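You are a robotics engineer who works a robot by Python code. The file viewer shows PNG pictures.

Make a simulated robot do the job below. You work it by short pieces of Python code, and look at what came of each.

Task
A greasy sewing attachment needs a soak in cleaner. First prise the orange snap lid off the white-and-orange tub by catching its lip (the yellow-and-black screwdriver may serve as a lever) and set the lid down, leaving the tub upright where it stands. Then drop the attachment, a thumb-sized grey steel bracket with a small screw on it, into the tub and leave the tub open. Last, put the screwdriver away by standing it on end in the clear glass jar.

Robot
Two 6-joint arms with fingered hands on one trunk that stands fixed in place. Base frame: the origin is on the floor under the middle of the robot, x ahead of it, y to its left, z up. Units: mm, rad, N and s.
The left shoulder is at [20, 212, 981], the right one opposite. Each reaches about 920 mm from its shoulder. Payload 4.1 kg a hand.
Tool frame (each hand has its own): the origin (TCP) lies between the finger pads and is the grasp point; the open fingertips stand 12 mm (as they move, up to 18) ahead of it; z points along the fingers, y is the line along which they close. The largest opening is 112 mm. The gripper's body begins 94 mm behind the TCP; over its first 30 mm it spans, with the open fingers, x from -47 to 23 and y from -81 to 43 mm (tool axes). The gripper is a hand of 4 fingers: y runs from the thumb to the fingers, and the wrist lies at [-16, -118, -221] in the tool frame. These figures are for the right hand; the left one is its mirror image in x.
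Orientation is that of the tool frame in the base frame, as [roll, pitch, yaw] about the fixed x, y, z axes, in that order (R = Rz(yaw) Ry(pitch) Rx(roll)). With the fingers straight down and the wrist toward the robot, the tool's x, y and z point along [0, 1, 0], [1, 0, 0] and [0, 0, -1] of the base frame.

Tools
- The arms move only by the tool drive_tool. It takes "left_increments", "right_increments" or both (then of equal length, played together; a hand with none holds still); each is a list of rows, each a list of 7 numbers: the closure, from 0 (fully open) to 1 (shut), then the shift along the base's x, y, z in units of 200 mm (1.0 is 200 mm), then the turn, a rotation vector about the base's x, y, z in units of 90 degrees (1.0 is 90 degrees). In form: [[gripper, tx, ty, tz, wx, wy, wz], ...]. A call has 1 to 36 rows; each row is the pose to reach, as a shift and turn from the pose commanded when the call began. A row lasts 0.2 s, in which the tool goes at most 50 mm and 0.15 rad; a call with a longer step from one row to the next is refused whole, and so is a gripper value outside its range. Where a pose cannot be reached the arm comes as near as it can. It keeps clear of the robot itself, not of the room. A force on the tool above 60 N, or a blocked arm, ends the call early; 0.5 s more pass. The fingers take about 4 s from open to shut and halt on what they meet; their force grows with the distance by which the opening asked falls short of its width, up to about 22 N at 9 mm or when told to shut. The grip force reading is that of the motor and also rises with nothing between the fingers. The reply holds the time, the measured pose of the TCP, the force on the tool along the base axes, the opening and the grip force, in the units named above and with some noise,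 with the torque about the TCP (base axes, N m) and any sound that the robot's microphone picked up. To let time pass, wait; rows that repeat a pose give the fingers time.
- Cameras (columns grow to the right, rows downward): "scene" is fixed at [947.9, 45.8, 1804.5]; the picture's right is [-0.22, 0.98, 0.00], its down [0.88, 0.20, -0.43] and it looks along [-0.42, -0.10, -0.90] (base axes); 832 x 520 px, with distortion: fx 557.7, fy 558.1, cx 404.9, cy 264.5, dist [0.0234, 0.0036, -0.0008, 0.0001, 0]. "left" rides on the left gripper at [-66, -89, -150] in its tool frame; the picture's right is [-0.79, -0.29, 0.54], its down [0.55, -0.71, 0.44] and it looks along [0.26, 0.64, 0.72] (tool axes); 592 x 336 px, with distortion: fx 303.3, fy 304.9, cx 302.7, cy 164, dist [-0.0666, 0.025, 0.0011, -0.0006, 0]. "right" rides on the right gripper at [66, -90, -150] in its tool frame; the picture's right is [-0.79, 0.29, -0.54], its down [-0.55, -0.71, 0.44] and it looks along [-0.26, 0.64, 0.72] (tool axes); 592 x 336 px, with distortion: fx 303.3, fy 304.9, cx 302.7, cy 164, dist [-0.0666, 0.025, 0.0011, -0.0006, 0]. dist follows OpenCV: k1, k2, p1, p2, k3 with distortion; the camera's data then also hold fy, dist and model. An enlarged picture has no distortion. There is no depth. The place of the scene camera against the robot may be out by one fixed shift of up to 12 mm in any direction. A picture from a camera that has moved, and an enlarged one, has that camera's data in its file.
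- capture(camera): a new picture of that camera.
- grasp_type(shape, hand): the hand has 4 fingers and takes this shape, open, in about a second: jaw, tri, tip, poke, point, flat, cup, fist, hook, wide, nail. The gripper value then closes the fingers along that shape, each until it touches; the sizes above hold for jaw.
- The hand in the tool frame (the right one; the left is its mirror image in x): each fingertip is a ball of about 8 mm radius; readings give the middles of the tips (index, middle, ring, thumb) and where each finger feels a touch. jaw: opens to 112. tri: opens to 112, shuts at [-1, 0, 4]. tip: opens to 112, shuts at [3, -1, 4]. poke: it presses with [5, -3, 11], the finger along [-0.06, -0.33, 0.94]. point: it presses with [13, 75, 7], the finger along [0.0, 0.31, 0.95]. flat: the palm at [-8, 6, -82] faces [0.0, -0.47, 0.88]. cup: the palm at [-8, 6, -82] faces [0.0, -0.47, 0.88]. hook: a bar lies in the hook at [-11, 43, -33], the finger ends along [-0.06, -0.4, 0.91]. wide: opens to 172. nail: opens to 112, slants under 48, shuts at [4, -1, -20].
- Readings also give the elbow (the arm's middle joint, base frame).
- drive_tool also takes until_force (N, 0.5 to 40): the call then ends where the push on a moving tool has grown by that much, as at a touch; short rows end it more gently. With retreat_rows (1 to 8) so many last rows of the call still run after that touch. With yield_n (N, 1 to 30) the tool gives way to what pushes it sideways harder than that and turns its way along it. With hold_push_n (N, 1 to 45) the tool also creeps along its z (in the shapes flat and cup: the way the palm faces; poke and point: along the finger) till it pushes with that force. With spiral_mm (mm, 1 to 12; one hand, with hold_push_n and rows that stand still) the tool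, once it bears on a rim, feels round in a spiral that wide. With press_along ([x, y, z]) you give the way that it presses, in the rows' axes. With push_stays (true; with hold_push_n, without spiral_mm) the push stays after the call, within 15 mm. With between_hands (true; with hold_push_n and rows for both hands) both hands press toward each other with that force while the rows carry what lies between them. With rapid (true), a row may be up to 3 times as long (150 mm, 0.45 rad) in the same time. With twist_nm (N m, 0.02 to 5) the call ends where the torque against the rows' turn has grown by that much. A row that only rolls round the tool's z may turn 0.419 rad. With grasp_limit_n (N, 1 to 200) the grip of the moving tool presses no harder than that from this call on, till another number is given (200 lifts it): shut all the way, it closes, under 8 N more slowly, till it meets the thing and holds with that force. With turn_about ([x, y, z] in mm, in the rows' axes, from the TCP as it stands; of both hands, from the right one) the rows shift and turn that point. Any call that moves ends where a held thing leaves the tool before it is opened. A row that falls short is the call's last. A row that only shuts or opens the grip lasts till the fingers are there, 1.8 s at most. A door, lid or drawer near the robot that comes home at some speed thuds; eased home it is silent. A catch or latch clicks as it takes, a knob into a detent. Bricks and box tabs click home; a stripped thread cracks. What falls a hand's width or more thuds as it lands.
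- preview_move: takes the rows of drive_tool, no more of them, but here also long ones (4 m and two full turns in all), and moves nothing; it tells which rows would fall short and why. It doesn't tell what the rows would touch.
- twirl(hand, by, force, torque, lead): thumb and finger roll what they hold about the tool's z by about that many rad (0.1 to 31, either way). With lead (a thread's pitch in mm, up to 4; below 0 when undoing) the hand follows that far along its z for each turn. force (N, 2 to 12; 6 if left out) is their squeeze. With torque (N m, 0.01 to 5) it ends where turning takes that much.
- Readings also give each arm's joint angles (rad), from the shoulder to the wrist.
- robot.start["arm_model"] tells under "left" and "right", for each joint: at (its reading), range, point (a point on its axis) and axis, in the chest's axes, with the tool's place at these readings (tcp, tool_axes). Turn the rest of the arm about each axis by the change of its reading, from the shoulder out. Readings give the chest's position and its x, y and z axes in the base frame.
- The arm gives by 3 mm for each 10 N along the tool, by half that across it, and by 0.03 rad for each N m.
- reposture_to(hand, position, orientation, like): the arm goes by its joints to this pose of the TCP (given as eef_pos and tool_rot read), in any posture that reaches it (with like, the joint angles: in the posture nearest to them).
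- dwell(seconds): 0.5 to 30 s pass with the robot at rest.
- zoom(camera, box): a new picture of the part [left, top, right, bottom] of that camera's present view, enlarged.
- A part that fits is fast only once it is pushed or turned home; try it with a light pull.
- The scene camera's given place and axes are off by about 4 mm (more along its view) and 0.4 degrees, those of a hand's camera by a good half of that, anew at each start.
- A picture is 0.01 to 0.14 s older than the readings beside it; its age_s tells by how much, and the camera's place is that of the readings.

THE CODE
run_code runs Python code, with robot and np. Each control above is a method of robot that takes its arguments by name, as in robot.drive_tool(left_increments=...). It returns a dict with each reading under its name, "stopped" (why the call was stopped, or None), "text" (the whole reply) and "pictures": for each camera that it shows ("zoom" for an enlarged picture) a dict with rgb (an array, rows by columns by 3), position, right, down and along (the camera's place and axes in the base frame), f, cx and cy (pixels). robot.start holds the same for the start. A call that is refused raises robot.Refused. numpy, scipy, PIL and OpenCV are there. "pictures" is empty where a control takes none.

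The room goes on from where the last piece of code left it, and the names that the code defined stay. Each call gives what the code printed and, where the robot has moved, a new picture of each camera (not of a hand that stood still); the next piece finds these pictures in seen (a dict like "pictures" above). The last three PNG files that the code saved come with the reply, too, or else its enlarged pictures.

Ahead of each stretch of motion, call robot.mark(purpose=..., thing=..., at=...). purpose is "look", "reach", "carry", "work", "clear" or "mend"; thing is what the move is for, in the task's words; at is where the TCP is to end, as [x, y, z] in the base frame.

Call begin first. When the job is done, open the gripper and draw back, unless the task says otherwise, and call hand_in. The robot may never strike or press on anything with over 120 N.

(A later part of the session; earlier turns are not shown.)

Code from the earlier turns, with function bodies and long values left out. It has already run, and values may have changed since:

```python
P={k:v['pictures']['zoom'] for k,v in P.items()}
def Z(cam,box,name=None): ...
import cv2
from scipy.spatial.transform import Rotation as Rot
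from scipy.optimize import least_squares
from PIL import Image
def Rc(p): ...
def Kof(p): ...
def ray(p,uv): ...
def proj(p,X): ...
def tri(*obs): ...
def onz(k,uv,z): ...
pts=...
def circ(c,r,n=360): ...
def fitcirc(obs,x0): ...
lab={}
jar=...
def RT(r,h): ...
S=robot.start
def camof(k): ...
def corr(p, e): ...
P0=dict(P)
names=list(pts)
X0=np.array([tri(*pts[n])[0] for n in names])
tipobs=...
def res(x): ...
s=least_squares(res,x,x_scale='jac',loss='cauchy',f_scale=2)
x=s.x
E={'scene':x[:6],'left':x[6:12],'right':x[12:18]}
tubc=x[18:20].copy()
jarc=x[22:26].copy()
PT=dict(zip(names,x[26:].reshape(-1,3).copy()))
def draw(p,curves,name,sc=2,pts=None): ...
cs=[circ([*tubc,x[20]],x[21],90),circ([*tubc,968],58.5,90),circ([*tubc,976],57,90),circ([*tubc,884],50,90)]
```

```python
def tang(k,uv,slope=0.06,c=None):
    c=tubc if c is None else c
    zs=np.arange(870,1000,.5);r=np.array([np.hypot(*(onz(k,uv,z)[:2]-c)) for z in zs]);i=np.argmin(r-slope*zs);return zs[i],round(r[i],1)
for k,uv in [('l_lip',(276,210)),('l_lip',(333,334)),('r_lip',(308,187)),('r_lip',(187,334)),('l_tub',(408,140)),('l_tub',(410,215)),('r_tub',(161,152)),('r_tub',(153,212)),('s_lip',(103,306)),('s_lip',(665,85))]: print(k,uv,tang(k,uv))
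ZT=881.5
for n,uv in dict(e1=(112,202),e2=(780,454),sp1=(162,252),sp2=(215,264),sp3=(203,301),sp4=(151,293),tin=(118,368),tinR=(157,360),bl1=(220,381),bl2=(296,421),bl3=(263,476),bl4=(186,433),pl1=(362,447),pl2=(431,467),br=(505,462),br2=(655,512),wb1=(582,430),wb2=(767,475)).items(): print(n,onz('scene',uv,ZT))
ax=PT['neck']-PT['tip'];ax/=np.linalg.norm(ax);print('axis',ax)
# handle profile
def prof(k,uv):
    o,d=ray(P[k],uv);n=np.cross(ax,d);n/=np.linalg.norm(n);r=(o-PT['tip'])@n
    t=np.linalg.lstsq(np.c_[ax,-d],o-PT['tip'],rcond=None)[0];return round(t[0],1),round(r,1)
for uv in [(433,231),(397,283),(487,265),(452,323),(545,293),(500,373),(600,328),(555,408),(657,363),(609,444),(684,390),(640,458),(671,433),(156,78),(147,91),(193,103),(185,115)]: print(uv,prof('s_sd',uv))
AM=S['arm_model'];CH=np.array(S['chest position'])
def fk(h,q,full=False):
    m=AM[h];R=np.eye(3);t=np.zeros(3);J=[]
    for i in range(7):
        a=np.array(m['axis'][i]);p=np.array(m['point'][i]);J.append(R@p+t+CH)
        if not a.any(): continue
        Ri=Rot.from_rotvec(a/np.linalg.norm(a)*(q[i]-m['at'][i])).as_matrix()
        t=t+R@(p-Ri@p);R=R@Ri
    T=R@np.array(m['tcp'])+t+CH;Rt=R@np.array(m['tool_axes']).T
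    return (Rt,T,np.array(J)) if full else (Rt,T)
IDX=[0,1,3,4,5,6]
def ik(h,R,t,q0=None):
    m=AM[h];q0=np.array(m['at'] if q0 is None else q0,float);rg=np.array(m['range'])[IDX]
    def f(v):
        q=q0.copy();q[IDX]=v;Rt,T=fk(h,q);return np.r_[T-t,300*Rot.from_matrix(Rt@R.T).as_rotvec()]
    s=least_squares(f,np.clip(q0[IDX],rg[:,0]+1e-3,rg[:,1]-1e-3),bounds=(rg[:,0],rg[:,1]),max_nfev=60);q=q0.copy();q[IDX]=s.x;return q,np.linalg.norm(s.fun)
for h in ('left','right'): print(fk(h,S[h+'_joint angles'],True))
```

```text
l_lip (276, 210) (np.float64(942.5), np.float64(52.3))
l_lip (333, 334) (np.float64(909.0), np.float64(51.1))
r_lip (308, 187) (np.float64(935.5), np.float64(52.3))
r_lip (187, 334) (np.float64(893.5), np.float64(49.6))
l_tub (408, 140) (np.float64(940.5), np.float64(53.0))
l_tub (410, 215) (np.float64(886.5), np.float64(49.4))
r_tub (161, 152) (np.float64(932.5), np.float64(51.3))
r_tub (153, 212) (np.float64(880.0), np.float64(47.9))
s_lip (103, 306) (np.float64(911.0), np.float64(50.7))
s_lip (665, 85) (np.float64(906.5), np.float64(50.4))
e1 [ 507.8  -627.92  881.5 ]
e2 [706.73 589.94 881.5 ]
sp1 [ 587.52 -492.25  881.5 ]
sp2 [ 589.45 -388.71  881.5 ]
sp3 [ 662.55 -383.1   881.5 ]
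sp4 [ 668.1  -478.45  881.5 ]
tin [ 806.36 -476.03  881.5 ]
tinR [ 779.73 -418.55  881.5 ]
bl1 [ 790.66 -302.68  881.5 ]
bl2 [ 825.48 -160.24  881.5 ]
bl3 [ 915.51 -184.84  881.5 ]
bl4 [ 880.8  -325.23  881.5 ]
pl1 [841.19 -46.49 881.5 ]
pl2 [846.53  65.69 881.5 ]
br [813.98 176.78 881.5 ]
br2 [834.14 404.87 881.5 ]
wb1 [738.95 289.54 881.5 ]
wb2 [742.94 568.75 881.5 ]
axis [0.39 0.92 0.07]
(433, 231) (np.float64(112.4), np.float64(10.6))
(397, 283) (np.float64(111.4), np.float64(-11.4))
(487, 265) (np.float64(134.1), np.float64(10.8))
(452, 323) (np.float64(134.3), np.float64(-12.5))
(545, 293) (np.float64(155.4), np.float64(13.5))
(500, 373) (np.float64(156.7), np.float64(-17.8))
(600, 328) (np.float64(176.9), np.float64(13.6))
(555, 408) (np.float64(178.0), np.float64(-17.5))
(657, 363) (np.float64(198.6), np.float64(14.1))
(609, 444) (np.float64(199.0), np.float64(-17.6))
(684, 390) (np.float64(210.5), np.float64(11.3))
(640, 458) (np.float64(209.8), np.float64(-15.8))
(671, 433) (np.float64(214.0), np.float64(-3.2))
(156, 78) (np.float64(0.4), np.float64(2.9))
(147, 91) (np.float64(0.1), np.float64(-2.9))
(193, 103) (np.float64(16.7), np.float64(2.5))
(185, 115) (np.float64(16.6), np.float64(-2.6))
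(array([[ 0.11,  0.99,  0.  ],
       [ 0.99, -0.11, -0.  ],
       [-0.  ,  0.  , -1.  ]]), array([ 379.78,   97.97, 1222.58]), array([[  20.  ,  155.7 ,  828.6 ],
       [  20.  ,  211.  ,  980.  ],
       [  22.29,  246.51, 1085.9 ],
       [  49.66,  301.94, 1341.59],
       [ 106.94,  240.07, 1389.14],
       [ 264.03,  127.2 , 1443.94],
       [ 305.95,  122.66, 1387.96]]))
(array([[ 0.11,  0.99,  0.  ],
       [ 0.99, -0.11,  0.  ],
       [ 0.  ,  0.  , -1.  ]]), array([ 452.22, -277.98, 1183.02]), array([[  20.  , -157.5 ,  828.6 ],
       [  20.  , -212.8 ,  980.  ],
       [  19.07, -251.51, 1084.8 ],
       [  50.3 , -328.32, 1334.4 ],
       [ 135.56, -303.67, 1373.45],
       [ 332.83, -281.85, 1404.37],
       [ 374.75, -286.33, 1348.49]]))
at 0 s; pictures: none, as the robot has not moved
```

```python
Zv=np.array([0,0,1.])
def az(a): a=np.radians(a);return np.array([np.cos(a),np.sin(a),0])
def fr(y,z):
    z=np.array(z,float);z/=np.linalg.norm(z);y=np.array(y,float);y=y-z*(y@z);y/=np.linalg.norm(y);return np.c_[np.cross(y,z),y,z]
sd=lambda a:np.sin(np.radians(a));cd=lambda a:np.cos(np.radians(a))
def Rhold(psi,t): return fr(az(psi+90),az(psi)*cd(t)-Zv*sd(t))
def Rpry(phi,a): u=-az(phi);return fr(-Zv*cd(a)-u*sd(a),u*cd(a)-Zv*sd(a))
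def Rpry2(phi,a): u=-az(phi);return fr(Zv*cd(a)+u*sd(a),u*cd(a)-Zv*sd(a))
def track(h,R0,t0,R1,t1,q,n=12,show=True):
    rv=Rot.from_matrix(R1@R0.T).as_rotvec()
    for i in range(1,n+1):
        q,e=ik(h,Rot.from_rotvec(rv*i/n).as_matrix()@R0,t0+(t1-t0)*i/n,q)
        if show and (i%3==0 or e>1): print('  ',i,q,round(e,1))
    J=fk(h,q,True)[2];print('  ang',round(np.linalg.norm(rv),2),'elbow',J[3],'wrist',J[5],'err',round(e,1));return q
C=np.array([*tubc,0])
for psi in (-30,-45,-60,-75):
    print('hold',psi);track('left',*RT(S,'left'),Rhold(psi,10),C+Zv*934+az(psi)*10,S['left_joint angles'])
for phi in (-70,-90,-110,-140):
    print('pry',phi);track('right',*RT(S,'right'),Rpry(phi,20),C+Zv*972+az(phi)*62,S['right_joint angles'])
for phi in (-90,-120):
    print('pry2',phi);track('right',*RT(S,'right'),Rpry2(phi,20),C+Zv*972+az(phi)*62,S['right_joint angles'])
print(tri(('s_sd',(156,78)),('l_tip',(405,151)),('r_att',(164,263))),tri(('s_sd',(147,91)),('l_tip',(402,125)),('r_att',(183,261))))
```

```text
hold -30
   3 [-0.79  0.09  0.    2.06 -1.1   0.72  1.64] 0.0
   6 [-0.6   0.33  0.    2.23 -2.12  0.66  2.97] 0.0
   7 [-0.64  0.45  0.    2.12 -2.02  0.72  3.  ] 32.7
   8 [-0.68  0.58  0.    1.98 -1.91  0.77  3.  ] 66.4
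   9 [-0.7   0.72  0.    1.79 -1.8   0.82  3.  ] 96.9
   10 [-0.73  0.9   0.    1.56 -1.69  0.89  3.  ] 122.9
   11 [-0.76  1.19  0.    1.15 -1.59  1.01  3.  ] 140.8
   12 [-0.77  1.9   0.    0.03 -1.66  1.13  3.  ] 99.2
  ang 1.75 elbow [263.7  -65.15 914.81] wrist [ 473.14 -266.72  978.93] err 99.2
hold -45
   3 [-0.77  0.09  0.    2.02 -0.97  0.69  1.49] 0.0
   6 [-0.51  0.31  0.    2.2  -2.23  0.45  2.95] 0.0
   7 [-0.55  0.41  0.    2.11 -2.16  0.51  3.  ] 29.9
   8 [-0.58  0.53  0.    1.99 -2.05  0.54  3.  ] 62.6
   9 [-0.6   0.65  0.    1.85 -1.95  0.57  3.  ] 92.9
   10 [-0.62  0.8   0.    1.67 -1.85  0.59  3.  ] 120.3
   11 [-0.64  0.97  0.    1.44 -1.75  0.63  3.  ] 143.4
   12 [-0.68  1.29  0.    0.98 -1.64  0.74  3.  ] 158.5
  ang 1.62 elbow [ 306.     16.91 1122.92] wrist [ 520.01 -186.68 1085.96] err 158.5
hold -60
   3 [-0.75  0.1   0.    1.96 -0.83  0.68  1.31] 0.0
   6 [-0.43  0.3   0.    2.14 -2.33  0.24  2.94] 0.0
   7 [-0.46  0.4   0.    2.06 -2.29  0.29  3.  ] 28.7
   8 [-0.49  0.51  0.    1.96 -2.19  0.31  3.  ] 59.4
   9 [-0.5   0.63  0.    1.83 -2.1   0.31  3.  ] 88.5
   10 [-0.51  0.75  0.    1.68 -2.    0.3   3.  ] 115.1
   11 [-0.52  0.9   0.    1.5  -1.91  0.29  3.  ] 138.5
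   12 [-0.52  1.09  0.    1.25 -1.82  0.28  3.  ] 157.2
  ang 1.51 elbow [ 320.38   96.68 1171.31] wrist [ 546.64  -84.88 1105.54] err 157.2
hold -75
   3 [-0.73  0.11  0.    1.9  -0.69  0.69  1.13] 0.0
   6 [-0.35  0.31  0.    2.04 -2.5   0.01  3.  ] 0.4
   7 [-0.38  0.41  0.    1.97 -2.4   0.05  3.  ] 29.4
   8 [-0.4   0.52  0.    1.87 -2.31  0.06  3.  ] 57.8
   9 [-0.41  0.64  0.    1.75 -2.23  0.04  3.  ] 84.6
   10 [-0.41  0.77  0.    1.6  -2.15  0.    3.  ] 109.1
   11 [-0.4   0.92  0.    1.41 -2.06 -0.05  3.  ] 130.2
   12 [-0.5   1.07  0.    1.65 -0.11 -0.81  1.22] 0.0
  ang 1.44 elbow [ 321.55  105.41 1174.44] wrist [485.66   5.3  956.22] err 0.0
pry -70
   3 [-0.27  0.29  0.    1.33 -0.45  1.25  0.69] 0.0
   6 [-0.15  0.64  0.    0.83 -0.25  1.57  0.78] 0.0
   8 [-0.07  0.97  0.    0.25 -0.12  1.9   0.89] 11.2
   9 [-0.04  1.01  0.    0.24 -0.05  1.9   0.98] 26.0
   10 [-0.01  1.06  0.    0.22  0.03  1.9   1.08] 40.1
   11 [0.02 1.1  0.   0.2  0.11 1.89 1.19] 53.5
   12 [0.06 1.14 0.   0.18 0.2  1.88 1.29] 66.0
  ang 1.6 elbow [ 372.62 -273.78 1088.59] wrist [ 634.97 -377.1  1149.05] err 66.0
pry -90
   3 [-0.27  0.24  0.    1.41 -0.46  1.2   0.79] 0.0
   6 [-0.14  0.51  0.    1.08 -0.24  1.38  0.97] 0.0
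   9 [-0.02  0.8   0.    0.67 -0.01  1.61  1.21] 0.0
   11 [0.05 1.07 0.   0.19 0.15 1.86 1.44] 2.4
   12 [0.08 1.12 0.   0.18 0.23 1.84 1.56] 8.4
  ang 1.83 elbow [ 369.22 -284.42 1093.01] wrist [ 627.36 -395.21 1156.95] err 8.4
pry -110
   3 [-0.28  0.19  0.    1.5  -0.49  1.14  0.91] 0.0
   6 [-0.15  0.38  0.    1.31 -0.26  1.21  1.18] 0.0
   9 [-0.03  0.55  0.    1.17 -0.03  1.23  1.47] 0.0
   12 [0.06 0.69 0.   1.09 0.22 1.18 1.76] 0.0
  ang 2.08 elbow [ 285.45 -318.04 1221.48] wrist [ 560.3  -377.93 1158.8 ] err 0.0
pry -140
   3 [-0.3   0.12  0.    1.64 -0.55  1.04  1.11] 0.0
   6 [-0.2   0.23  0.    1.64 -0.39  0.95  1.59] 0.0
   9 [-0.13  0.32  0.    1.67 -0.2   0.79  2.03] 0.0
   12 [-0.09  0.43  0.    1.72  0.01  0.56  2.45] 0.0
  ang 2.49 elbow [ 208.72 -307.68 1288.62] wrist [ 467.84 -302.75 1158.8 ] err 0.0
pry2 -90
   3 [-0.09  0.02  0.    1.71  0.09  0.58 -0.29] 0.0
   6 [ 0.27  0.32  0.    1.46  1.05  0.96 -1.42] 0.0
   9 [ 0.39  0.78  0.    1.    1.29  1.48 -1.69] 0.0
   11 [ 0.4   1.33  0.    0.03  1.49  1.84 -1.36] 3.4
   12 [ 0.4   1.39  0.    0.03  1.56  1.89 -1.45] 38.5
  ang 1.98 elbow [ 363.63 -359.12  961.15] wrist [ 623.16 -467.05  938.66] err 38.5
pry2 -120
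   3 [-0.19 -0.05  0.    1.93 -0.38  0.4   0.21] 0.0
   6 [ 0.2   0.14  0.    1.76  1.21  0.57 -1.59] 0.0
   9 [ 0.41  0.48  0.    1.62  1.57  1.09 -2.17] 0.0
   12 [ 0.44  0.91  0.    1.19  1.59  1.52 -2.26] 0.0
  ang 1.63 elbow [ 304.69 -408.82 1122.74] wrist [ 513.44 -444.96  936.66] err 0.0
(array([639.59,  30.14, 886.76]), array([0.14, 0.11, 0.18])) (array([644.79,  27.72, 885.7 ]), array([0.3 , 0.41, 0.43]))
at 0 s; pictures: none, as the robot has not moved
```

```python
def ortho(p,z=ZT,xr=(520,980),yr=(-560,300),s=1.3):
    xs=np.arange(*xr,1/s);ys=np.arange(*yr,1/s);G=np.stack(np.meshgrid(xs,ys,indexing='ij'),-1).reshape(-1,2)
    uv=proj(p,np.c_[G,np.full(len(G),z)]).reshape(len(xs),len(ys),2).astype(np.float32)
    im=cv2.remap(p['rgb'],uv[...,0],uv[...,1],cv2.INTER_CUBIC)
    for xx in range(550,xr[1],50):
        r=int((xx-xr[0])*s);im[r,::4]=255;cv2.putText(im,str(xx),(0,r),0,.4,(255,255,255))
    for yy in range(-550,yr[1],50):
        c=int((yy-yr[0])*s);im[::4,c]=255;cv2.putText(im,str(yy),(c,12),0,.4,(255,255,255))
    return im
Image.fromarray(ortho(P['scene'])).save('ortho.png')
for psi in (-45,-60,-75):
    q,e=ik('left',Rhold(psi,10),C+Zv*934+az(psi)*10,[-.5,1,0,1.6,-.1,-.8,1.2]);print(psi,q,round(e,1))
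qp=[0.06,0.69,0,1.09,0.22,1.18,1.76]
for phi in (-120,-140,-150,-160,-170):
  for a in (30,45):
    q,e=ik('right',Rpry(phi,a),np.array([700,-305,910])+az(phi)*56,qp);print('down',phi,a,q,round(e,1))
def iks(h,R,t,n=14):
    rs=np.random.RandomState(0);rg=np.array(AM[h]['range']);out=[];best=1e9
    for i in range(n):
        q0=rg[:,0]+rs.rand(7)*(rg[:,1]-rg[:,0]);q0[:4]=[-.2,.8,0,1.2]
        q,e=ik(h,R,t,q0);best=min(best,e)
        if e<1 and not any(np.abs(q-o).max()<.05 for o in out): out.append(q)
    return out if out else round(best,1)
print('att',iks('right',fr(az(12.7),-Zv),np.array([755,3,886])))
for a in (0,15,30): print('sd left',a,iks('left',fr(az(-24),-Zv*cd(a)+az(-24)*sd(a)),np.array([708,180,898])))
for a in (0,15,30): print('sd right',a,iks('right',fr(az(-24),-Zv*cd(a)+az(-24)*sd(a)),np.array([708,180,898])))
J=np.array([884,-106,0.])
for h in ('left','right'):
  for psi in (-20,0,10,30,50):
    for lean in (0,15):
        a0=-20 if h=='left' else 7
        Rl=Rot.from_rotvec(-az(a0+90)*np.radians(lean)).as_matrix();R=Rl@fr(az(psi-90),az(psi))
        print('jar',h,psi,lean,iks(h,R,J+Zv*890+R[:,0]*165,6),iks(h,R,J+Zv*995+R[:,0]*165,6))
```

```text
-45 [-0.71  1.16  0.    1.45  0.77 -0.99  0.75] 0.0
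-60 [-0.62  1.1   0.    1.6   0.37 -0.88  0.97] 0.0
-75 [-0.5   1.07  0.    1.65 -0.11 -0.81  1.22] 0.0
down -120 30 [0.21 0.9  0.   0.73 0.04 1.32 1.85] 0.0
down -120 45 [ 0.11  0.99  0.    0.57 -0.22  1.49  1.98] 0.0
down -140 30 [ 0.14  0.68  0.    1.25 -0.05  0.9   2.27] 0.0
down -140 45 [ 0.06  0.79  0.    1.04 -0.27  1.2   2.45] 0.0
down -150 30 [ 0.1   0.62  0.    1.42 -0.15  0.74  2.55] 0.0
down -150 45 [ 0.03  0.74  0.    1.16 -0.31  1.12  2.69] 0.0
down -160 30 [ 0.05  0.58  0.    1.57 -0.3   0.62  2.89] 0.0
down -160 45 [-0.01  0.72  0.    1.25 -0.35  1.06  2.93] 0.0
down -170 30 [ 0.04  0.58  0.    1.56 -0.28  0.62  3.  ] 28.1
down -170 45 [-0.    0.74  0.    1.19 -0.3   1.11  3.  ] 28.2
att [array([-0.4 ,  1.27,  0.  ,  0.6 , -0.53,  0.81,  0.35])]
sd left 0 [array([-0.13,  0.87,  0.  ,  1.13, -0.21,  0.58, -0.24])]
sd left 15 [array([-0.09,  0.77,  0.  ,  1.38,  0.15,  0.19, -0.62]), array([-0.03,  0.74,  0.  ,  1.64, -1.07, -0.08,  0.55])]
sd left 30 [array([-0.01,  0.73,  0.  ,  1.76, -0.52, -0.44, -0.01]), array([ 0.11,  0.75,  0.  ,  1.39,  1.66,  0.31, -2.22])]
sd right 0 45.3
sd right 15 20.4
sd right 30 2.3
jar left -20 0 38.1 56.4
jar left -20 15 [array([-0.2 ,  1.44,  0.  ,  0.54, -1.31, -0.85, -0.82])] 9.8
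jar left 0 0 7.6 27.8
jar left 0 15 [array([-0.38,  1.28,  0.  ,  0.94, -0.48, -0.74, -1.55]), array([-0.23,  1.32,  0.  ,  0.56,  2.17,  0.57,  2.12])] [array([-0.43,  1.18,  0.  ,  0.82, -0.55, -0.53, -1.43]), array([-0.33,  1.24,  0.  ,  0.35,  1.71,  0.37,  2.65])]
jar left 10 0 10.8 25.9
jar left 10 15 [array([-0.46,  1.3 ,  0.  ,  0.86, -0.12, -0.69, -1.82]), array([-0.27,  1.32,  0.  ,  0.69,  2.66,  0.59,  1.66])] [array([-0.51,  1.21,  0.  ,  0.7 , -0.06, -0.43, -1.86]), array([-0.33,  1.24,  0.  ,  0.49,  2.46,  0.32,  1.9 ])]
jar left 30 0 29.5 46.7
jar left 30 15 [array([-0.55,  1.57,  0.  ,  0.14,  0.81, -0.49, -2.68])] 2.7
jar left 50 0 74.5 90.2
jar left 50 15 39.0 49.4
jar right -20 0 69.5 81.8
jar right -20 15 42.2 50.1
jar right 0 0 11.4 25.7
jar right 0 15 [array([-0.38,  1.47,  0.  ,  0.31,  1.  , -1.12,  0.36]), array([-0.26,  1.39,  0.  ,  0.84, -2.35,  1.31, -2.34])] [array([-0.32,  1.29,  0.  ,  0.74, -2.26,  1.21, -2.53])]
jar right 10 0 [array([-0.32,  1.43,  0.  ,  0.13,  1.35, -0.78, -0.16]), array([-0.24,  1.31,  0.  ,  0.8 , -2.27,  0.95, -2.62])] 2.1
jar right 10 15 [array([-0.35,  1.3 ,  0.  ,  0.73,  0.79, -1.09,  0.64])] [array([-0.39,  1.18,  0.  ,  0.62,  0.92, -0.97,  0.41]), array([-0.25,  1.13,  0.  ,  1.03, -2.48,  1.14, -2.33])]
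jar right 30 0 [array([-0.25,  1.17,  0.  ,  0.7 ,  0.85, -0.49,  0.42]), array([-0.09,  1.14,  0.  ,  1.  , -2.8 ,  0.64, -2.21])] [array([-0.24,  1.11,  0.  ,  0.42,  1.57, -0.35, -0.36]), array([-0.16,  1.05,  0.  ,  0.89, -2.54,  0.49, -2.48])]
jar right 30 15 [array([-0.25,  1.16,  0.  ,  1.08,  0.32, -0.98,  1.01])] [array([-0.3 ,  1.01,  0.  ,  0.99,  0.46, -0.79,  0.84])]
jar right 50 0 [array([-0.15,  1.14,  0.  ,  0.86, -0.19, -0.35,  1.4 ]), array([-0.02,  1.17,  0.  ,  0.54,  1.87,  0.2 , -0.66])] [array([-0.21,  1.09,  0.  ,  0.6 , -0.16, -0.05,  1.39]), array([-0.21,  1.12,  0.  ,  0.48,  0.16,  0.05,  1.07])]
jar right 50 15 [array([-0.11,  1.12,  0.  ,  1.16, -0.25, -0.89,  1.39])] [array([-0.17,  0.98,  0.  ,  1.09, -0.21, -0.68,  1.39])]
at 0 s; pictures: ortho.png
```

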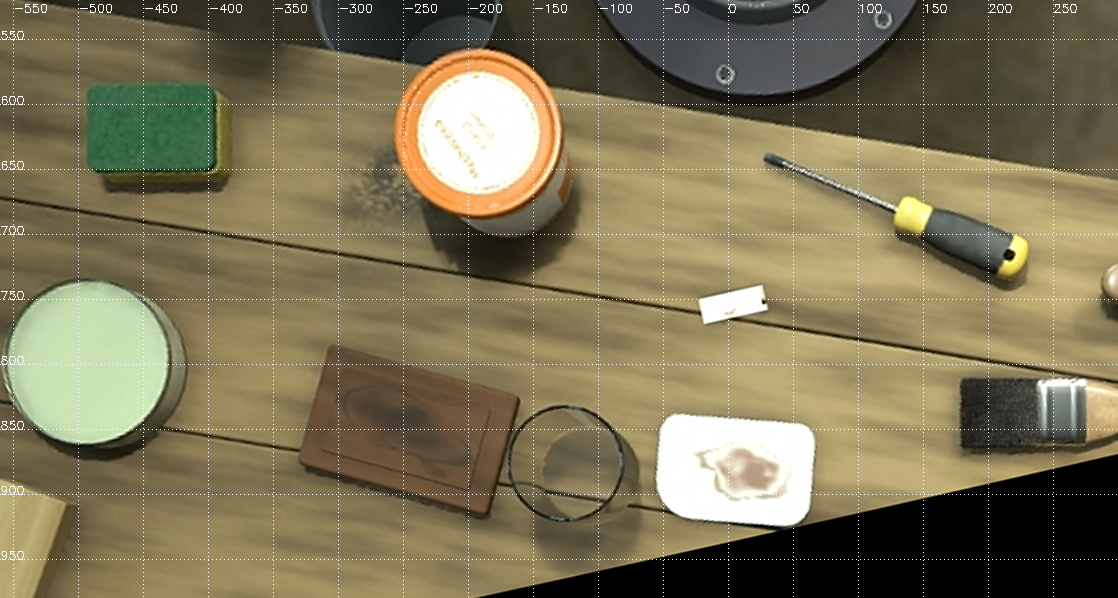

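```python
from scipy.interpolate import PchipInterpolator
from scipy.spatial.transform import RotationSpline
ST=dict(S);CMD={h:RT(S,h) for h in ('left','right')};G={'left':0.,'right':0.}
def upd(r,show=True):
    ST.update(r)
    if show: print(r['text'])
    return r
def sync(h): CMD[h]=RT(ST,h)
def rows_of(h,poses):
    R0,t0=CMD[h];return [[float(np.clip(g,0,1)),*((t-t0)/200),*(Rot.from_matrix(R@R0.T).as_rotvec()/(np.pi/2))] for R,t,g in poses]
def path(h,wps,n=None,v=38,w=0.12,nmin=2):
    """smooth path from the commanded pose through waypoints (R,t,g), eased at both ends"""
    W=[(*CMD[h],G[h])]+list(wps)
    d=[max(np.linalg.norm(b[1]-a[1])/v,Rot.from_matrix(b[0]@a[0].T).magnitude()/w,1e-2) for a,b in zip(W,W[1:])]
    s=np.r_[0,np.cumsum(d)];n=n or max(nmin,int(np.ceil(s[-1]*1.25)))
    k=(np.arange(n)+.5)/n;vel=np.minimum(1,np.minimum(k,1-k)/.2);u=np.minimum(np.cumsum(vel)/vel.sum(),1)*s[-1]
    T=PchipInterpolator(s,np.array([a[1] for a in W]))(u);g=np.interp(u,s,[a[2] for a in W])
    rv=PchipInterpolator(s,np.array([Rot.from_matrix(a[0]@W[0][0].T).as_rotvec() for a in W]))(u)
    return [(Rot.from_rotvec(r).as_matrix()@W[0][0],t,gg) for r,t,gg in zip(rv,T,g)]
def go(left=None,right=None,preview=False,show=True,**kw):
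    D={h:list(p) for h,p in (('left',left),('right',right)) if p};n=max(map(len,D.values()))
    for h in D: D[h]+=[D[h][-1]]*(n-len(D[h]))
    a={h+'_increments':[[float(v) for v in r] for r in rows_of(h,p)] for h,p in D.items()}
    if preview: r=robot.preview_move(**a);print(r['text']);return r
    r=upd(robot.drive_tool(**a,**kw),show)
    for h,p in D.items():
        G[h]=p[-1][2]
        if r['stopped'] or 'hold_push_n' in kw or 'yield_n' in kw: sync(h)
        else: CMD[h]=p[-1][:2]
    return r
def Zc(cam,box,name):
    p=robot.zoom(camera=cam,box=[int(b) for b in box])['pictures']['zoom'];P0[name]=p;P[name]=corr(p,E[cam]);return P[name]
def tipsW(h): R,t=RT(ST,h);return np.array(ST[h+'_fingertips'])@R.T+t
PSI=-72;RH=Rhold(PSI,10);tH=C+Zv*933+az(PSI)*10;tH0=tH-az(PSI)*105+Zv*70
qH0,e=ik('left',RH,tH0,[-.5,1,0,1.6,-.1,-.8,1.2]);print(qH0,e,tH0)
q0=np.array(S['left_joint angles'])
for u in np.linspace(0,1,9):
    R,t=fk('left',q0+(qH0-q0)*u);print(t,t+R@[52,102,-9],t+R@[10,-102,-9])
```

```text
[-0.42  0.77  0.    1.96 -0.14 -0.84  1.22] 2.8393366714372363e-13 [ 625.03  -77.47 1003.  ]
[ 379.78   97.97 1222.58] [ 486.81  138.62 1231.61] [ 279.46  118.96 1231.55]
[ 416.2    34.47 1189.45] [ 525.07   70.9  1192.34] [ 317.03   61.31 1194.96]
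[ 448.19  -21.04 1156.83] [ 557.8    12.95 1152.29] [ 349.67    8.53 1158.84]
[ 478.06  -66.19 1126.54] [ 587.26  -32.99 1113.8 ] [ 379.33  -37.29 1125.12]
[ 507.8   -98.84 1099.24] [ 615.45  -64.93 1078.  ] [ 408.05  -74.07 1094.75]
[ 538.47 -117.14 1074.45] [ 643.46  -81.2  1044.87] [ 437.27  -99.9  1067.61]
[ 569.71 -119.78 1050.97] [ 671.03  -80.66 1013.64] [ 467.37 -113.15 1042.75]
[ 599.61 -106.3  1027.46] [696.38 -62.97 983.32] [ 497.3  -112.82 1018.84]
[ 625.03  -77.47 1003.  ] [716.51 -28.93 953.35] [524.75 -98.91 994.72]
at 0 s; pictures: none, as the robot has not moved
```

```python
robot.mark(purpose='reach',thing='white-and-orange tub',at=[float(a) for a in tH])
upd(robot.grasp_type(shape='wide',hand='left'),False)
r=upd(robot.reposture_to(hand='left',position=[float(a) for a in tH0],orientation=[float(a) for a in Rot.from_matrix(RH).as_euler('xyz')],like=[float(a) for a in qH0]))
CMD['left']=(RH,tH0)
```

```text
clock: 4.0
left_eef_pos: [625.6, -76.6, 1002.9]
left_tool_rot: [3.14, 1.395, 1.884]
left_ft_force: [0.2, 0.4, -0.4]
left_torque: [-0.04, -0.02, 0.01]
left_width: 172.3
left_finger_force: 0.0
left_shape: wide
left_fingertips: [[-15.0, 93.3, -18.9], [11.4, 93.5, -18.5], [37.3, 94.4, -22.9], [0.6, -93.2, -18.0]]
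left_joint angles: [-0.424, 0.768, 0.0, 1.965, -0.136, -0.838, 1.216]
left_elbow: [281.5, 185.6, 1249.6]
right_eef_pos: [452.3, -277.1, 1183.2]
right_tool_rot: [-3.142, -0.001, 1.461]
right_ft_force: [-0.8, 0.1, 0.1]
right_torque: [0.01, 0.04, -0.01]
right_width: 111.9
right_finger_force: 0.0
right_shape: jaw
right_fingertips: [[11.8, 62.9, 3.6], [-11.0, 64.4, 4.5], [-34.3, 64.9, -0.3], [0.5, -63.9, 2.0]]
right_joint angles: [-0.405, -0.009, 0.0, 1.669, -0.668, 1.068, 0.6]
right_elbow: [47.4, -327.2, 1334.9]
chest position: [0.0, -0.9, 980.0]
chest axes: [[1.0, 0.0, 0.0], [0.0, 1.0, 0.0], [0.0, 0.0, 1.0]]
at 4 s; pictures: scene, left
```

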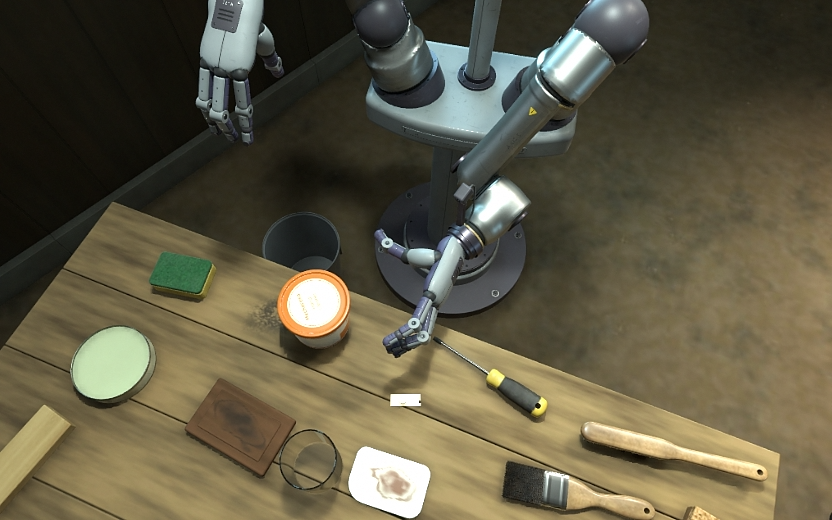

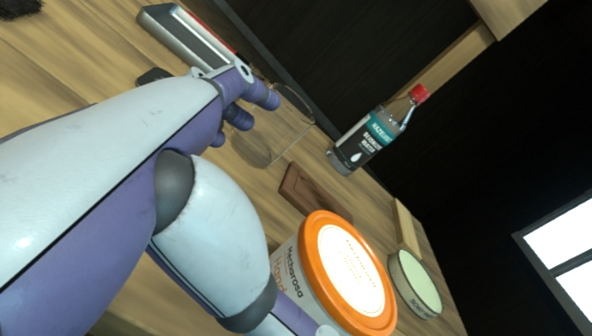

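```python
Zc('left',[260,200,420,336],'l_tub2');Zc('left',[215,70,335,175],'l_jar2');Zc('left',[265,200,345,260],'l_lip2')
cs=[circ([*tubc,973],41.9,90),circ([*tubc,967.5],58.2,90),circ([*tubc,975],57,90),circ([*tubc,955],53.5,90),circ([*tubc,935],52.2,90)]
draw(P['l_tub2'],cs,'a.png');draw(P['l_lip2'],cs,'b.png');draw(P['l_jar2'],[circ(jarc[:3],jarc[3],60),circ([*jarc[:2],ZT],39,60)],'c.png')
```

```text
at 4 s; pictures: a.png, b.png, c.png
```

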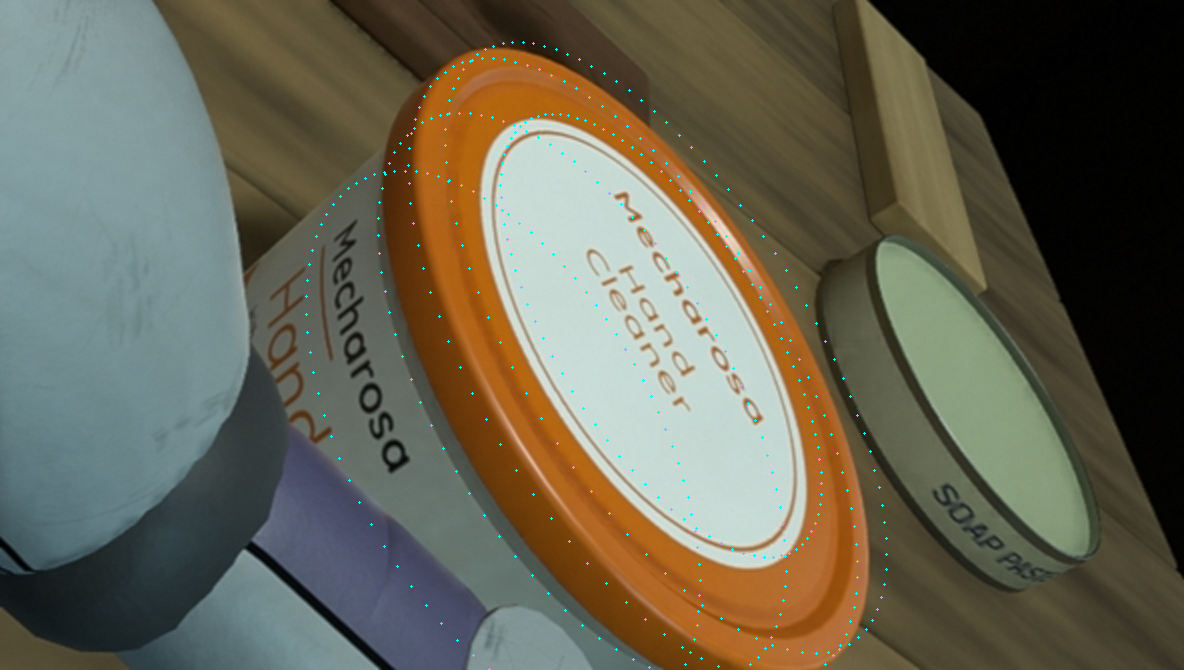

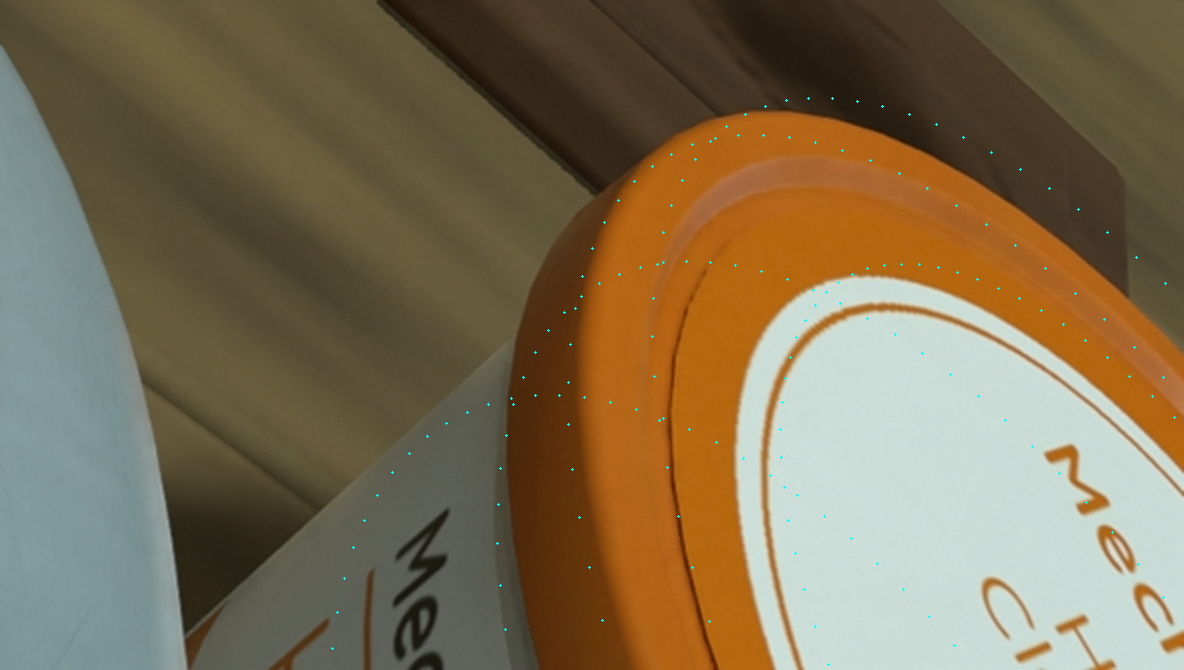

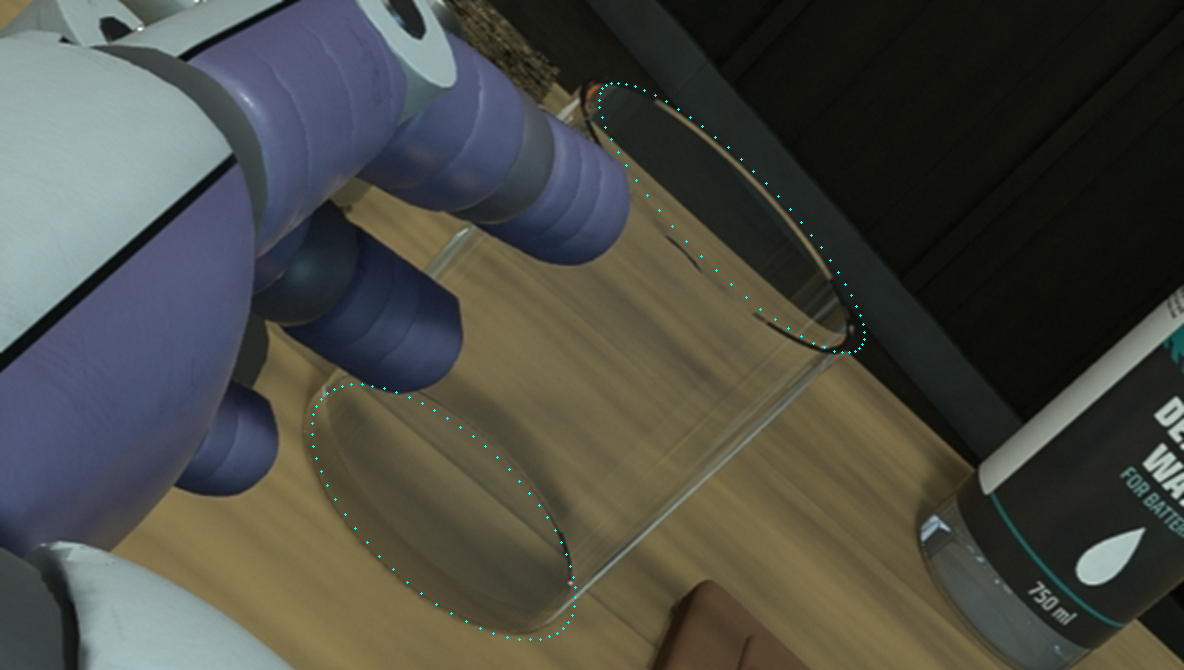

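```python
def labelc(k,seed,step=12,th=110):
    im=P[k]['rgb'];m=(im[...,2]>th).astype(np.uint8);m=cv2.morphologyEx(m,cv2.MORPH_CLOSE,np.ones((7,7)))
    n,l=cv2.connectedComponents(m);m=(l==l[seed[1],seed[0]]).astype(np.uint8)
    c=max(cv2.findContours(m,cv2.RETR_EXTERNAL,cv2.CHAIN_APPROX_NONE)[0],key=len)[:,0];print(k,cv2.fitEllipse(c));return c[::step].astype(float)
lab['l_tub2']=labelc('l_tub2',(350,240),8)
jar.append(('l_jar2',[(298,41),(291,53),(342,126),(380,159),(417,174),(425,158),(405,123),(350,63),(378,89)]))
# right ring/index were swapped
R_,t_=RT(S,'right');tp=np.array(S['right_fingertips'])@R_.T+t_
tipobs[3]=('s_right',(426,446),tp[0]);tipobs[5]=('s_right',(283,408),tp[2])
def refit():
    global x,E,tubc,jarc,PT,C
    s=least_squares(res,x,x_scale='jac',loss='cauchy',f_scale=2)
    x=s.x;E={'scene':x[:6],'left':x[6:12],'right':x[12:18]}
    print(s.cost,len(s.fun));[print(k,v[:3],np.degrees(v[3:])) for k,v in E.items()]
    print('label',x[18:22],'jar',x[22:26]);[print(n,a) for n,a in zip(names,x[26:].reshape(-1,3))]
    for k in P0: P[k]=corr(P0[k],E[camof(k)])
    tubc=x[18:20].copy();jarc=x[22:26].copy();PT=dict(zip(names,x[26:].reshape(-1,3).copy()));C=np.array([*tubc,0])
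refit()
for k,uv in [('l_lip2',(255,171)),('l_lip2',(180,236)),('l_lip2',(95,317)),('l_lip',(276,210)),('r_lip',(308,187)),('l_tub',(408,140)),('r_tub',(161,152))]: print(k,uv,tang(k,uv))
print('skirt',tang('l_lip2',(300,96),0))
for k,uv in [('l_lip2',(254,220)),('l_lip2',(269,330)),('l_lip2',(272,128)),('l_tub2',(225,215)),('l_tub2',(300,309)),('l_lip',(450,249)),('r_lip',(100,233)),('s_lip',(300,346))]:
    zs=np.arange(955,980,.1);r=np.array([np.hypot(*(onz(k,uv,z)[:2]-tubc)) for z in zs]);print(k,uv,zs[np.argmin(abs(r-58.1))].round(1))
```

```text
l_tub2 ((322.307373046875, 169.13949584960938), (114.91827392578125, 249.90599060058594), 149.58836364746094)
46.155918900248864 197
scene [3.4  0.71 8.  ] [ 0.28 -0.01  0.03]
left [ 4.26 -1.38  0.51] [-0.55 -0.46 -0.22]
right [-1.72  0.08 -1.3 ] [-0.03 -0.18  0.08]
label [ 652.91 -166.34  973.34   41.68] jar [ 881.33 -103.69  981.84   39.  ]
att_c1 [748.51 -20.37 885.03]
att_c2 [737.63  27.37 884.95]
att_c3 [767.05 -16.1  884.57]
att_c4 [756.05  31.89 885.06]
att_screw [753.91   0.93 894.02]
att_tab [747.07  27.86 901.85]
tip [639.95  29.29 887.96]
blade0 [645.94  44.18 890.42]
neck [682.45 129.07 895.76]
l_lip2 (255, 171) (np.float64(952.0), np.float64(52.5))
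l_lip2 (180, 236) (np.float64(933.0), np.float64(51.7))
l_lip2 (95, 317) (np.float64(909.0), np.float64(49.7))
l_lip (276, 210) (np.float64(943.5), np.float64(52.1))
r_lip (308, 187) (np.float64(936.0), np.float64(52.0))
l_tub (408, 140) (np.float64(940.5), np.float64(52.4))
r_tub (161, 152) (np.float64(933.5), np.float64(51.2))
skirt (np.float64(966.5), np.float64(57.5))
l_lip2 (254, 220) 966.8
l_lip2 (269, 330) 966.6
l_lip2 (272, 128) 967.3
l_tub2 (225, 215) 966.0
l_tub2 (300, 309) 967.1
l_lip (450, 249) 966.7
r_lip (100, 233) 967.5
s_lip (300, 346) 967.8
at 4 s; pictures: none, as the robot has not moved
```

```python
ZT=882.5
tH=C+Zv*934+az(PSI)*12
PHI=-113;AL=20;RP=Rpry(PHI,AL)
def tcp_for_fingers(R,Xf,w): return Xf-R@np.array([-2,8+w/2,4])
tP0=tcp_for_fingers(RP,C+az(PHI)*85+Zv*955,22)
pl=path('left',[(RH,tH-az(PSI)*40+Zv*14,0.1),(RH,tH,0.25)],n=10)
pr=path('right',[(RP,tP0,0.8)])
Rm=pr[int(len(pr)*.7)][0]
pr=path('right',[(Rm,tP0+az(PHI)*55+Zv*45,0.65),(RP,tP0,0.8)],n=26)
print(len(pr),tP0)
for R,t,g in pr[::2]:
    w=112*(1-g);f=t+R@[-11,8+w/2,4];print(t,round(g,2),f,np.hypot(*(f-C)[:2]).round())
go(pl,pr,preview=True);
```

```text
26 [ 622.61 -242.84  974.22]
[ 453.45 -277.28 1182.32] 0.0 [ 515.51 -295.64 1178.03] 189.0
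[ 462.55 -279.44 1175.21] 0.03 [ 521.62 -300.88 1168.49] 188.0
[ 480.05 -283.17 1160.82] 0.09 [ 532.53 -309.61 1149.28] 187.0
[ 501.42 -286.93 1141.77] 0.17 [ 544.46 -317.52 1124.36] 186.0
[ 521.29 -289.65 1122.38] 0.25 [ 554.41 -321.76 1099.9 ] 184.0
[ 539.71 -291.48 1102.68] 0.33 [ 563.   -322.7  1076.25] 180.0
[ 556.72 -292.61 1082.7 ] 0.41 [ 570.77 -320.83 1053.7 ] 175.0
[ 572.38 -293.2  1062.46] 0.49 [ 578.24 -316.78 1032.42] 168.0
[ 586.73 -293.43 1042.01] 0.56 [ 585.8  -311.21 1012.48] 160.0
[ 599.83 -293.47 1021.38] 0.64 [ 593.76 -304.87  993.86] 151.0
[ 611.26 -280.1  1000.29] 0.71 [ 601.84 -285.25  975.83] 129.0
[ 618.75 -256.43  983.65] 0.77 [ 607.9  -257.06  962.27] 101.0
[ 622.19 -244.27  975.27] 0.8 [ 611.   -242.81  955.63] 87.0
every row is in reach
left fingertips at the last pose, as now bent (base frame): [[740.0, -134.0, 952.0], [740.0, -129.0, 926.0], [737.0, -121.0, 902.0], [563.0, -190.0, 937.0]]
right fingertips at the last pose, as now bent (base frame): [[627.0, -264.0, 914.0], [606.0, -256.0, 913.0], [583.0, -250.0, 914.0], [632.0, -221.0, 1034.0]]
at 4 s; pictures: scene
```

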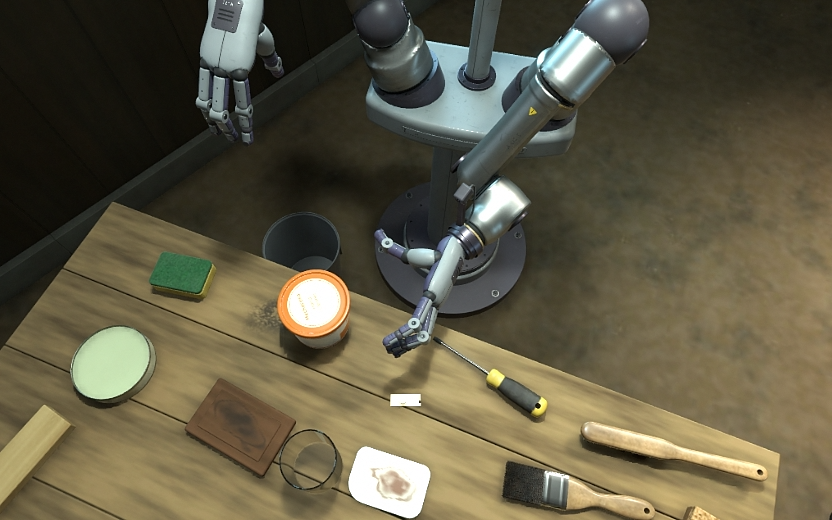

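```python
PHI=-109;RP=Rpry(PHI,AL);tP0=tcp_for_fingers(RP,C+az(PHI)*82+Zv*955,22)
pl=path('left',[(RH,tH-az(PSI)*40+Zv*14,0.1),(RH,tH,0.28)],n=14)
pr=path('right',[(RP,tP0,0.8)]);Rm=pr[int(len(pr)*.7)][0]
pr=path('right',[(Rm,tP0+az(PHI)*55+Zv*45,0.65),(RP,tP0,0.8)],n=24)
robot.mark(purpose='reach',thing='white-and-orange tub and the lip of its orange snap lid',at=[float(a) for a in tP0])
go(pl,pr);print(tipsW('left'),tipsW('right'))
for h in ('left','right'): print(np.hypot(*(tipsW(h)-C)[:,:2].T))
```

```text
clock: 9.1
left_eef_pos: [656.7, -177.8, 933.0]
left_tool_rot: [3.132, 1.394, 1.874]
left_ft_force: [0.6, 0.1, 0.2]
left_torque: [-0.03, -0.05, -0.01]
left_width: 125.1
left_finger_force: 0.1
left_shape: wide
left_fingertips: [[-13.0, 69.0, -0.2], [11.1, 68.3, 0.4], [35.2, 70.3, -3.3], [0.8, -69.7, -0.8]]
left_joint angles: [-0.531, 1.075, 0.0, 1.651, -0.002, -0.827, 1.161]
left_elbow: [316.2, 98.9, 1177.1]
right_eef_pos: [629.6, -241.3, 973.1]
right_tool_rot: [-1.918, -0.004, -0.331]
right_ft_force: [0.3, -0.9, -0.5]
right_torque: [-0.01, 0.0, 0.03]
right_width: 24.0
right_finger_force: 0.0
right_shape: jaw
right_fingertips: [[8.1, 18.1, 4.7], [-10.7, 18.6, 3.7], [-29.8, 19.2, -0.4], [0.3, -19.9, 2.7]]
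right_joint angles: [0.089, 0.696, 0.0, 1.061, 0.227, 1.225, 1.717]
right_elbow: [286.7, -324.7, 1218.6]
left joints allow a turn about the tool's z of: [2.269, -0.524]
right joints allow a turn about the tool's z of: [0.524, -0.873]
chest position: [0.0, -0.9, 980.0]
chest axes: [[1.0, 0.0, 0.0], [0.0, 1.0, 0.0], [0.0, 0.0, 1.0]]
[[ 722.98 -158.57  945.95]
 [ 721.23 -155.3   922.12]
 [ 720.74 -147.18  899.05]
 [ 590.09 -198.35  932.24]] [[ 636.77 -245.6   954.51]
 [ 618.63 -240.54  954.31]
 [ 599.24 -238.17  955.06]
 [ 632.84 -232.57  990.89]]
[70.49 69.2  70.48 70.51]
[80.89 81.74 89.67 69.2 ]
at 9 s; pictures: scene, right, left
```

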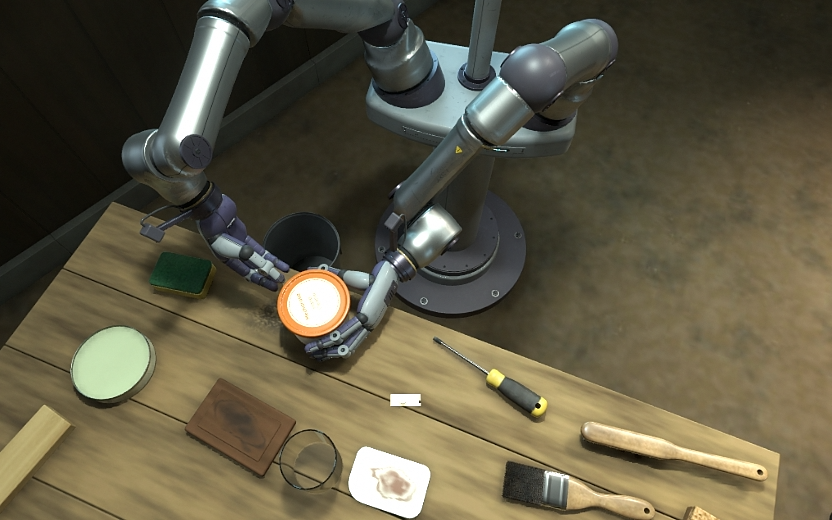

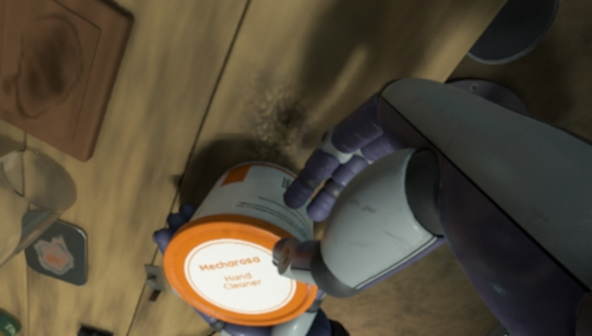

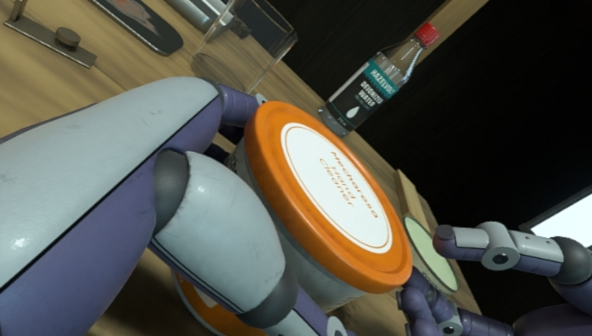

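```python
Zc('left',[230,90,430,300],'l_tub3');Zc('left',[0,0,120,80],'l_att3');Zc('right',[150,150,350,336],'r_tub3');Zc('left',[360,200,592,336],'l_f3');Zc('scene',[220,230,400,375],'s3')
cs=[circ([*tubc,973.3],41.7,90),circ([*tubc,967],57.8,90)]
draw(P['r_tub3'],cs+[tipsW('right')],'a.png');draw(P['l_f3'],cs+[tipsW('right')],'b.png');draw(P['s3'],[],'c.png',1)
```

```text
at 9 s; pictures: a.png, b.png, c.png
```

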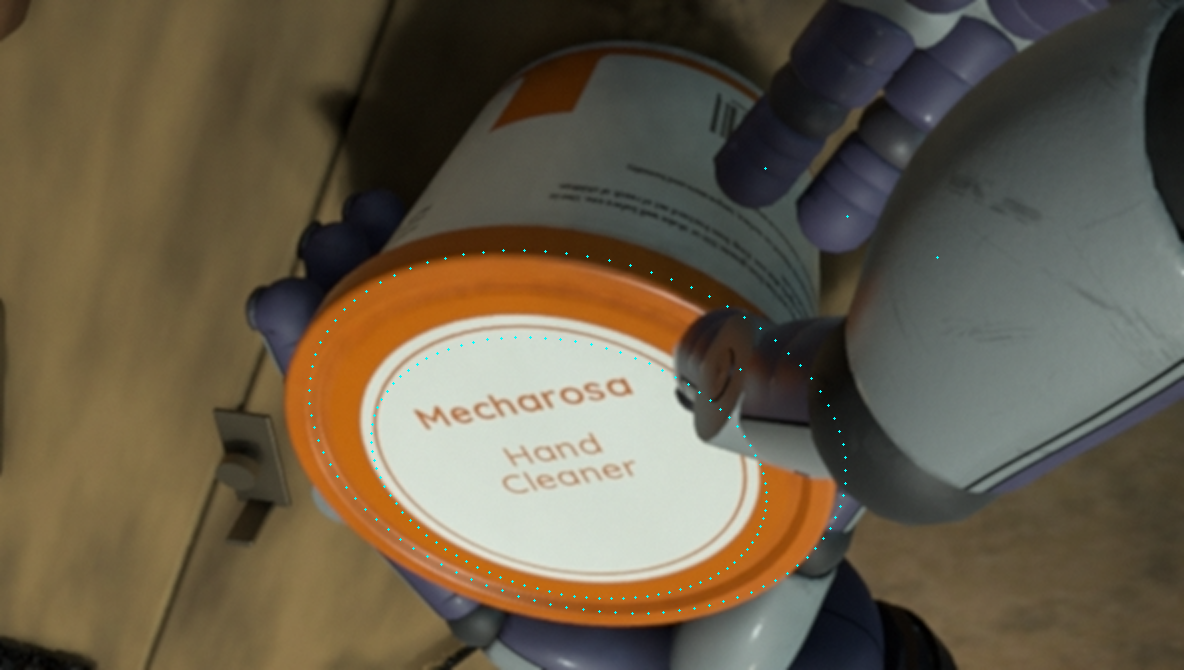

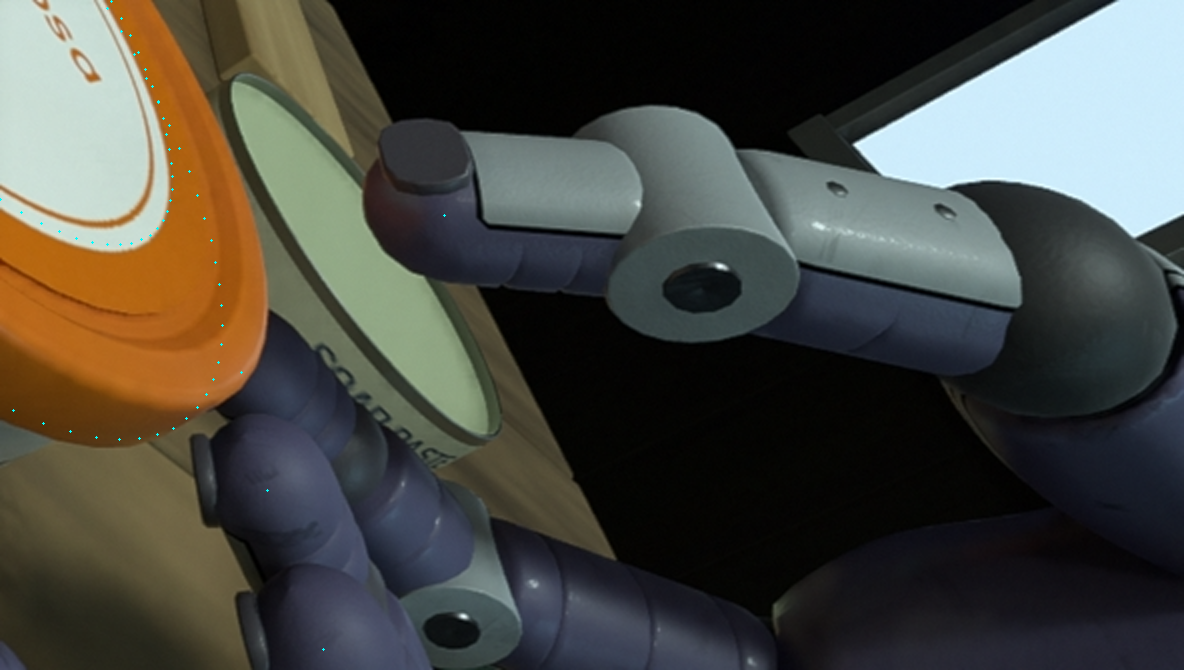

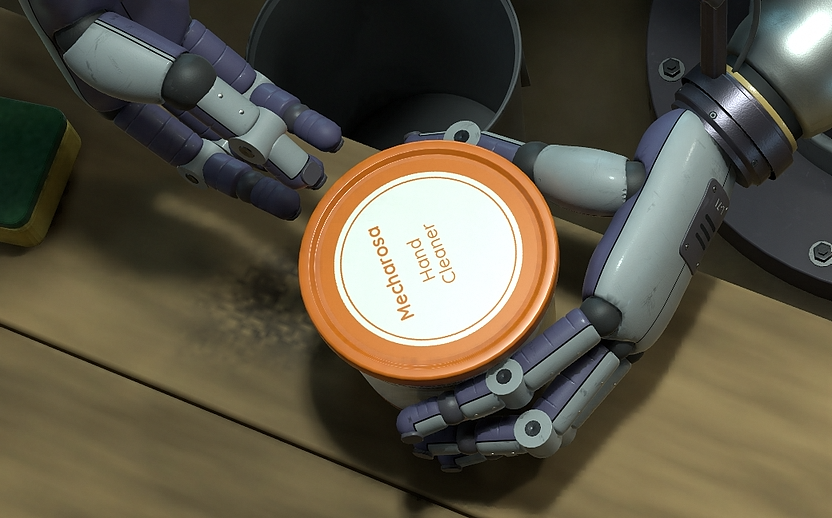

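```python
def lidpos(k,seed,z=973.3):
    c=labelc(k,seed,4);X=np.array([onz(k,uv,z) for uv in c]);s=least_squares(lambda v:np.hypot(*(X[:,:2]-v[:2]).T)-v[2],[*X[:,:2].mean(0),41],loss='cauchy');return s.x,np.std(s.fun)
print(lidpos('s_tub',(480,230)),lidpos('s3',(490,260)),lidpos('r_tub3',(280,275)))
draw(P['l_tub3'],cs,'a.png');draw(P['l_att3'],[np.array([PT[k] for k in names[:6]])],'b.png')
```

```text
s_tub ((409.1594543457031, 224.97547912597656), (226.5704803466797, 251.5270233154297), 68.70577239990234)
s3 ((428.0310974121094, 258.4070739746094), (171.4575653076172, 190.44949340820312), 68.9334487915039)
r_tub3 ((282.39300537109375, 224.74603271484375), (124.69638061523438, 217.93496704101562), 103.59049987792969)
(array([ 652.91, -166.44,   41.67]), np.float64(0.09622170851998116)) (array([ 652.21, -166.79,   41.64]), np.float64(0.1372008609673983)) (array([ 656.  , -171.58,   41.44]), np.float64(3.731160559134476))
at 9 s; pictures: a.png, b.png
```

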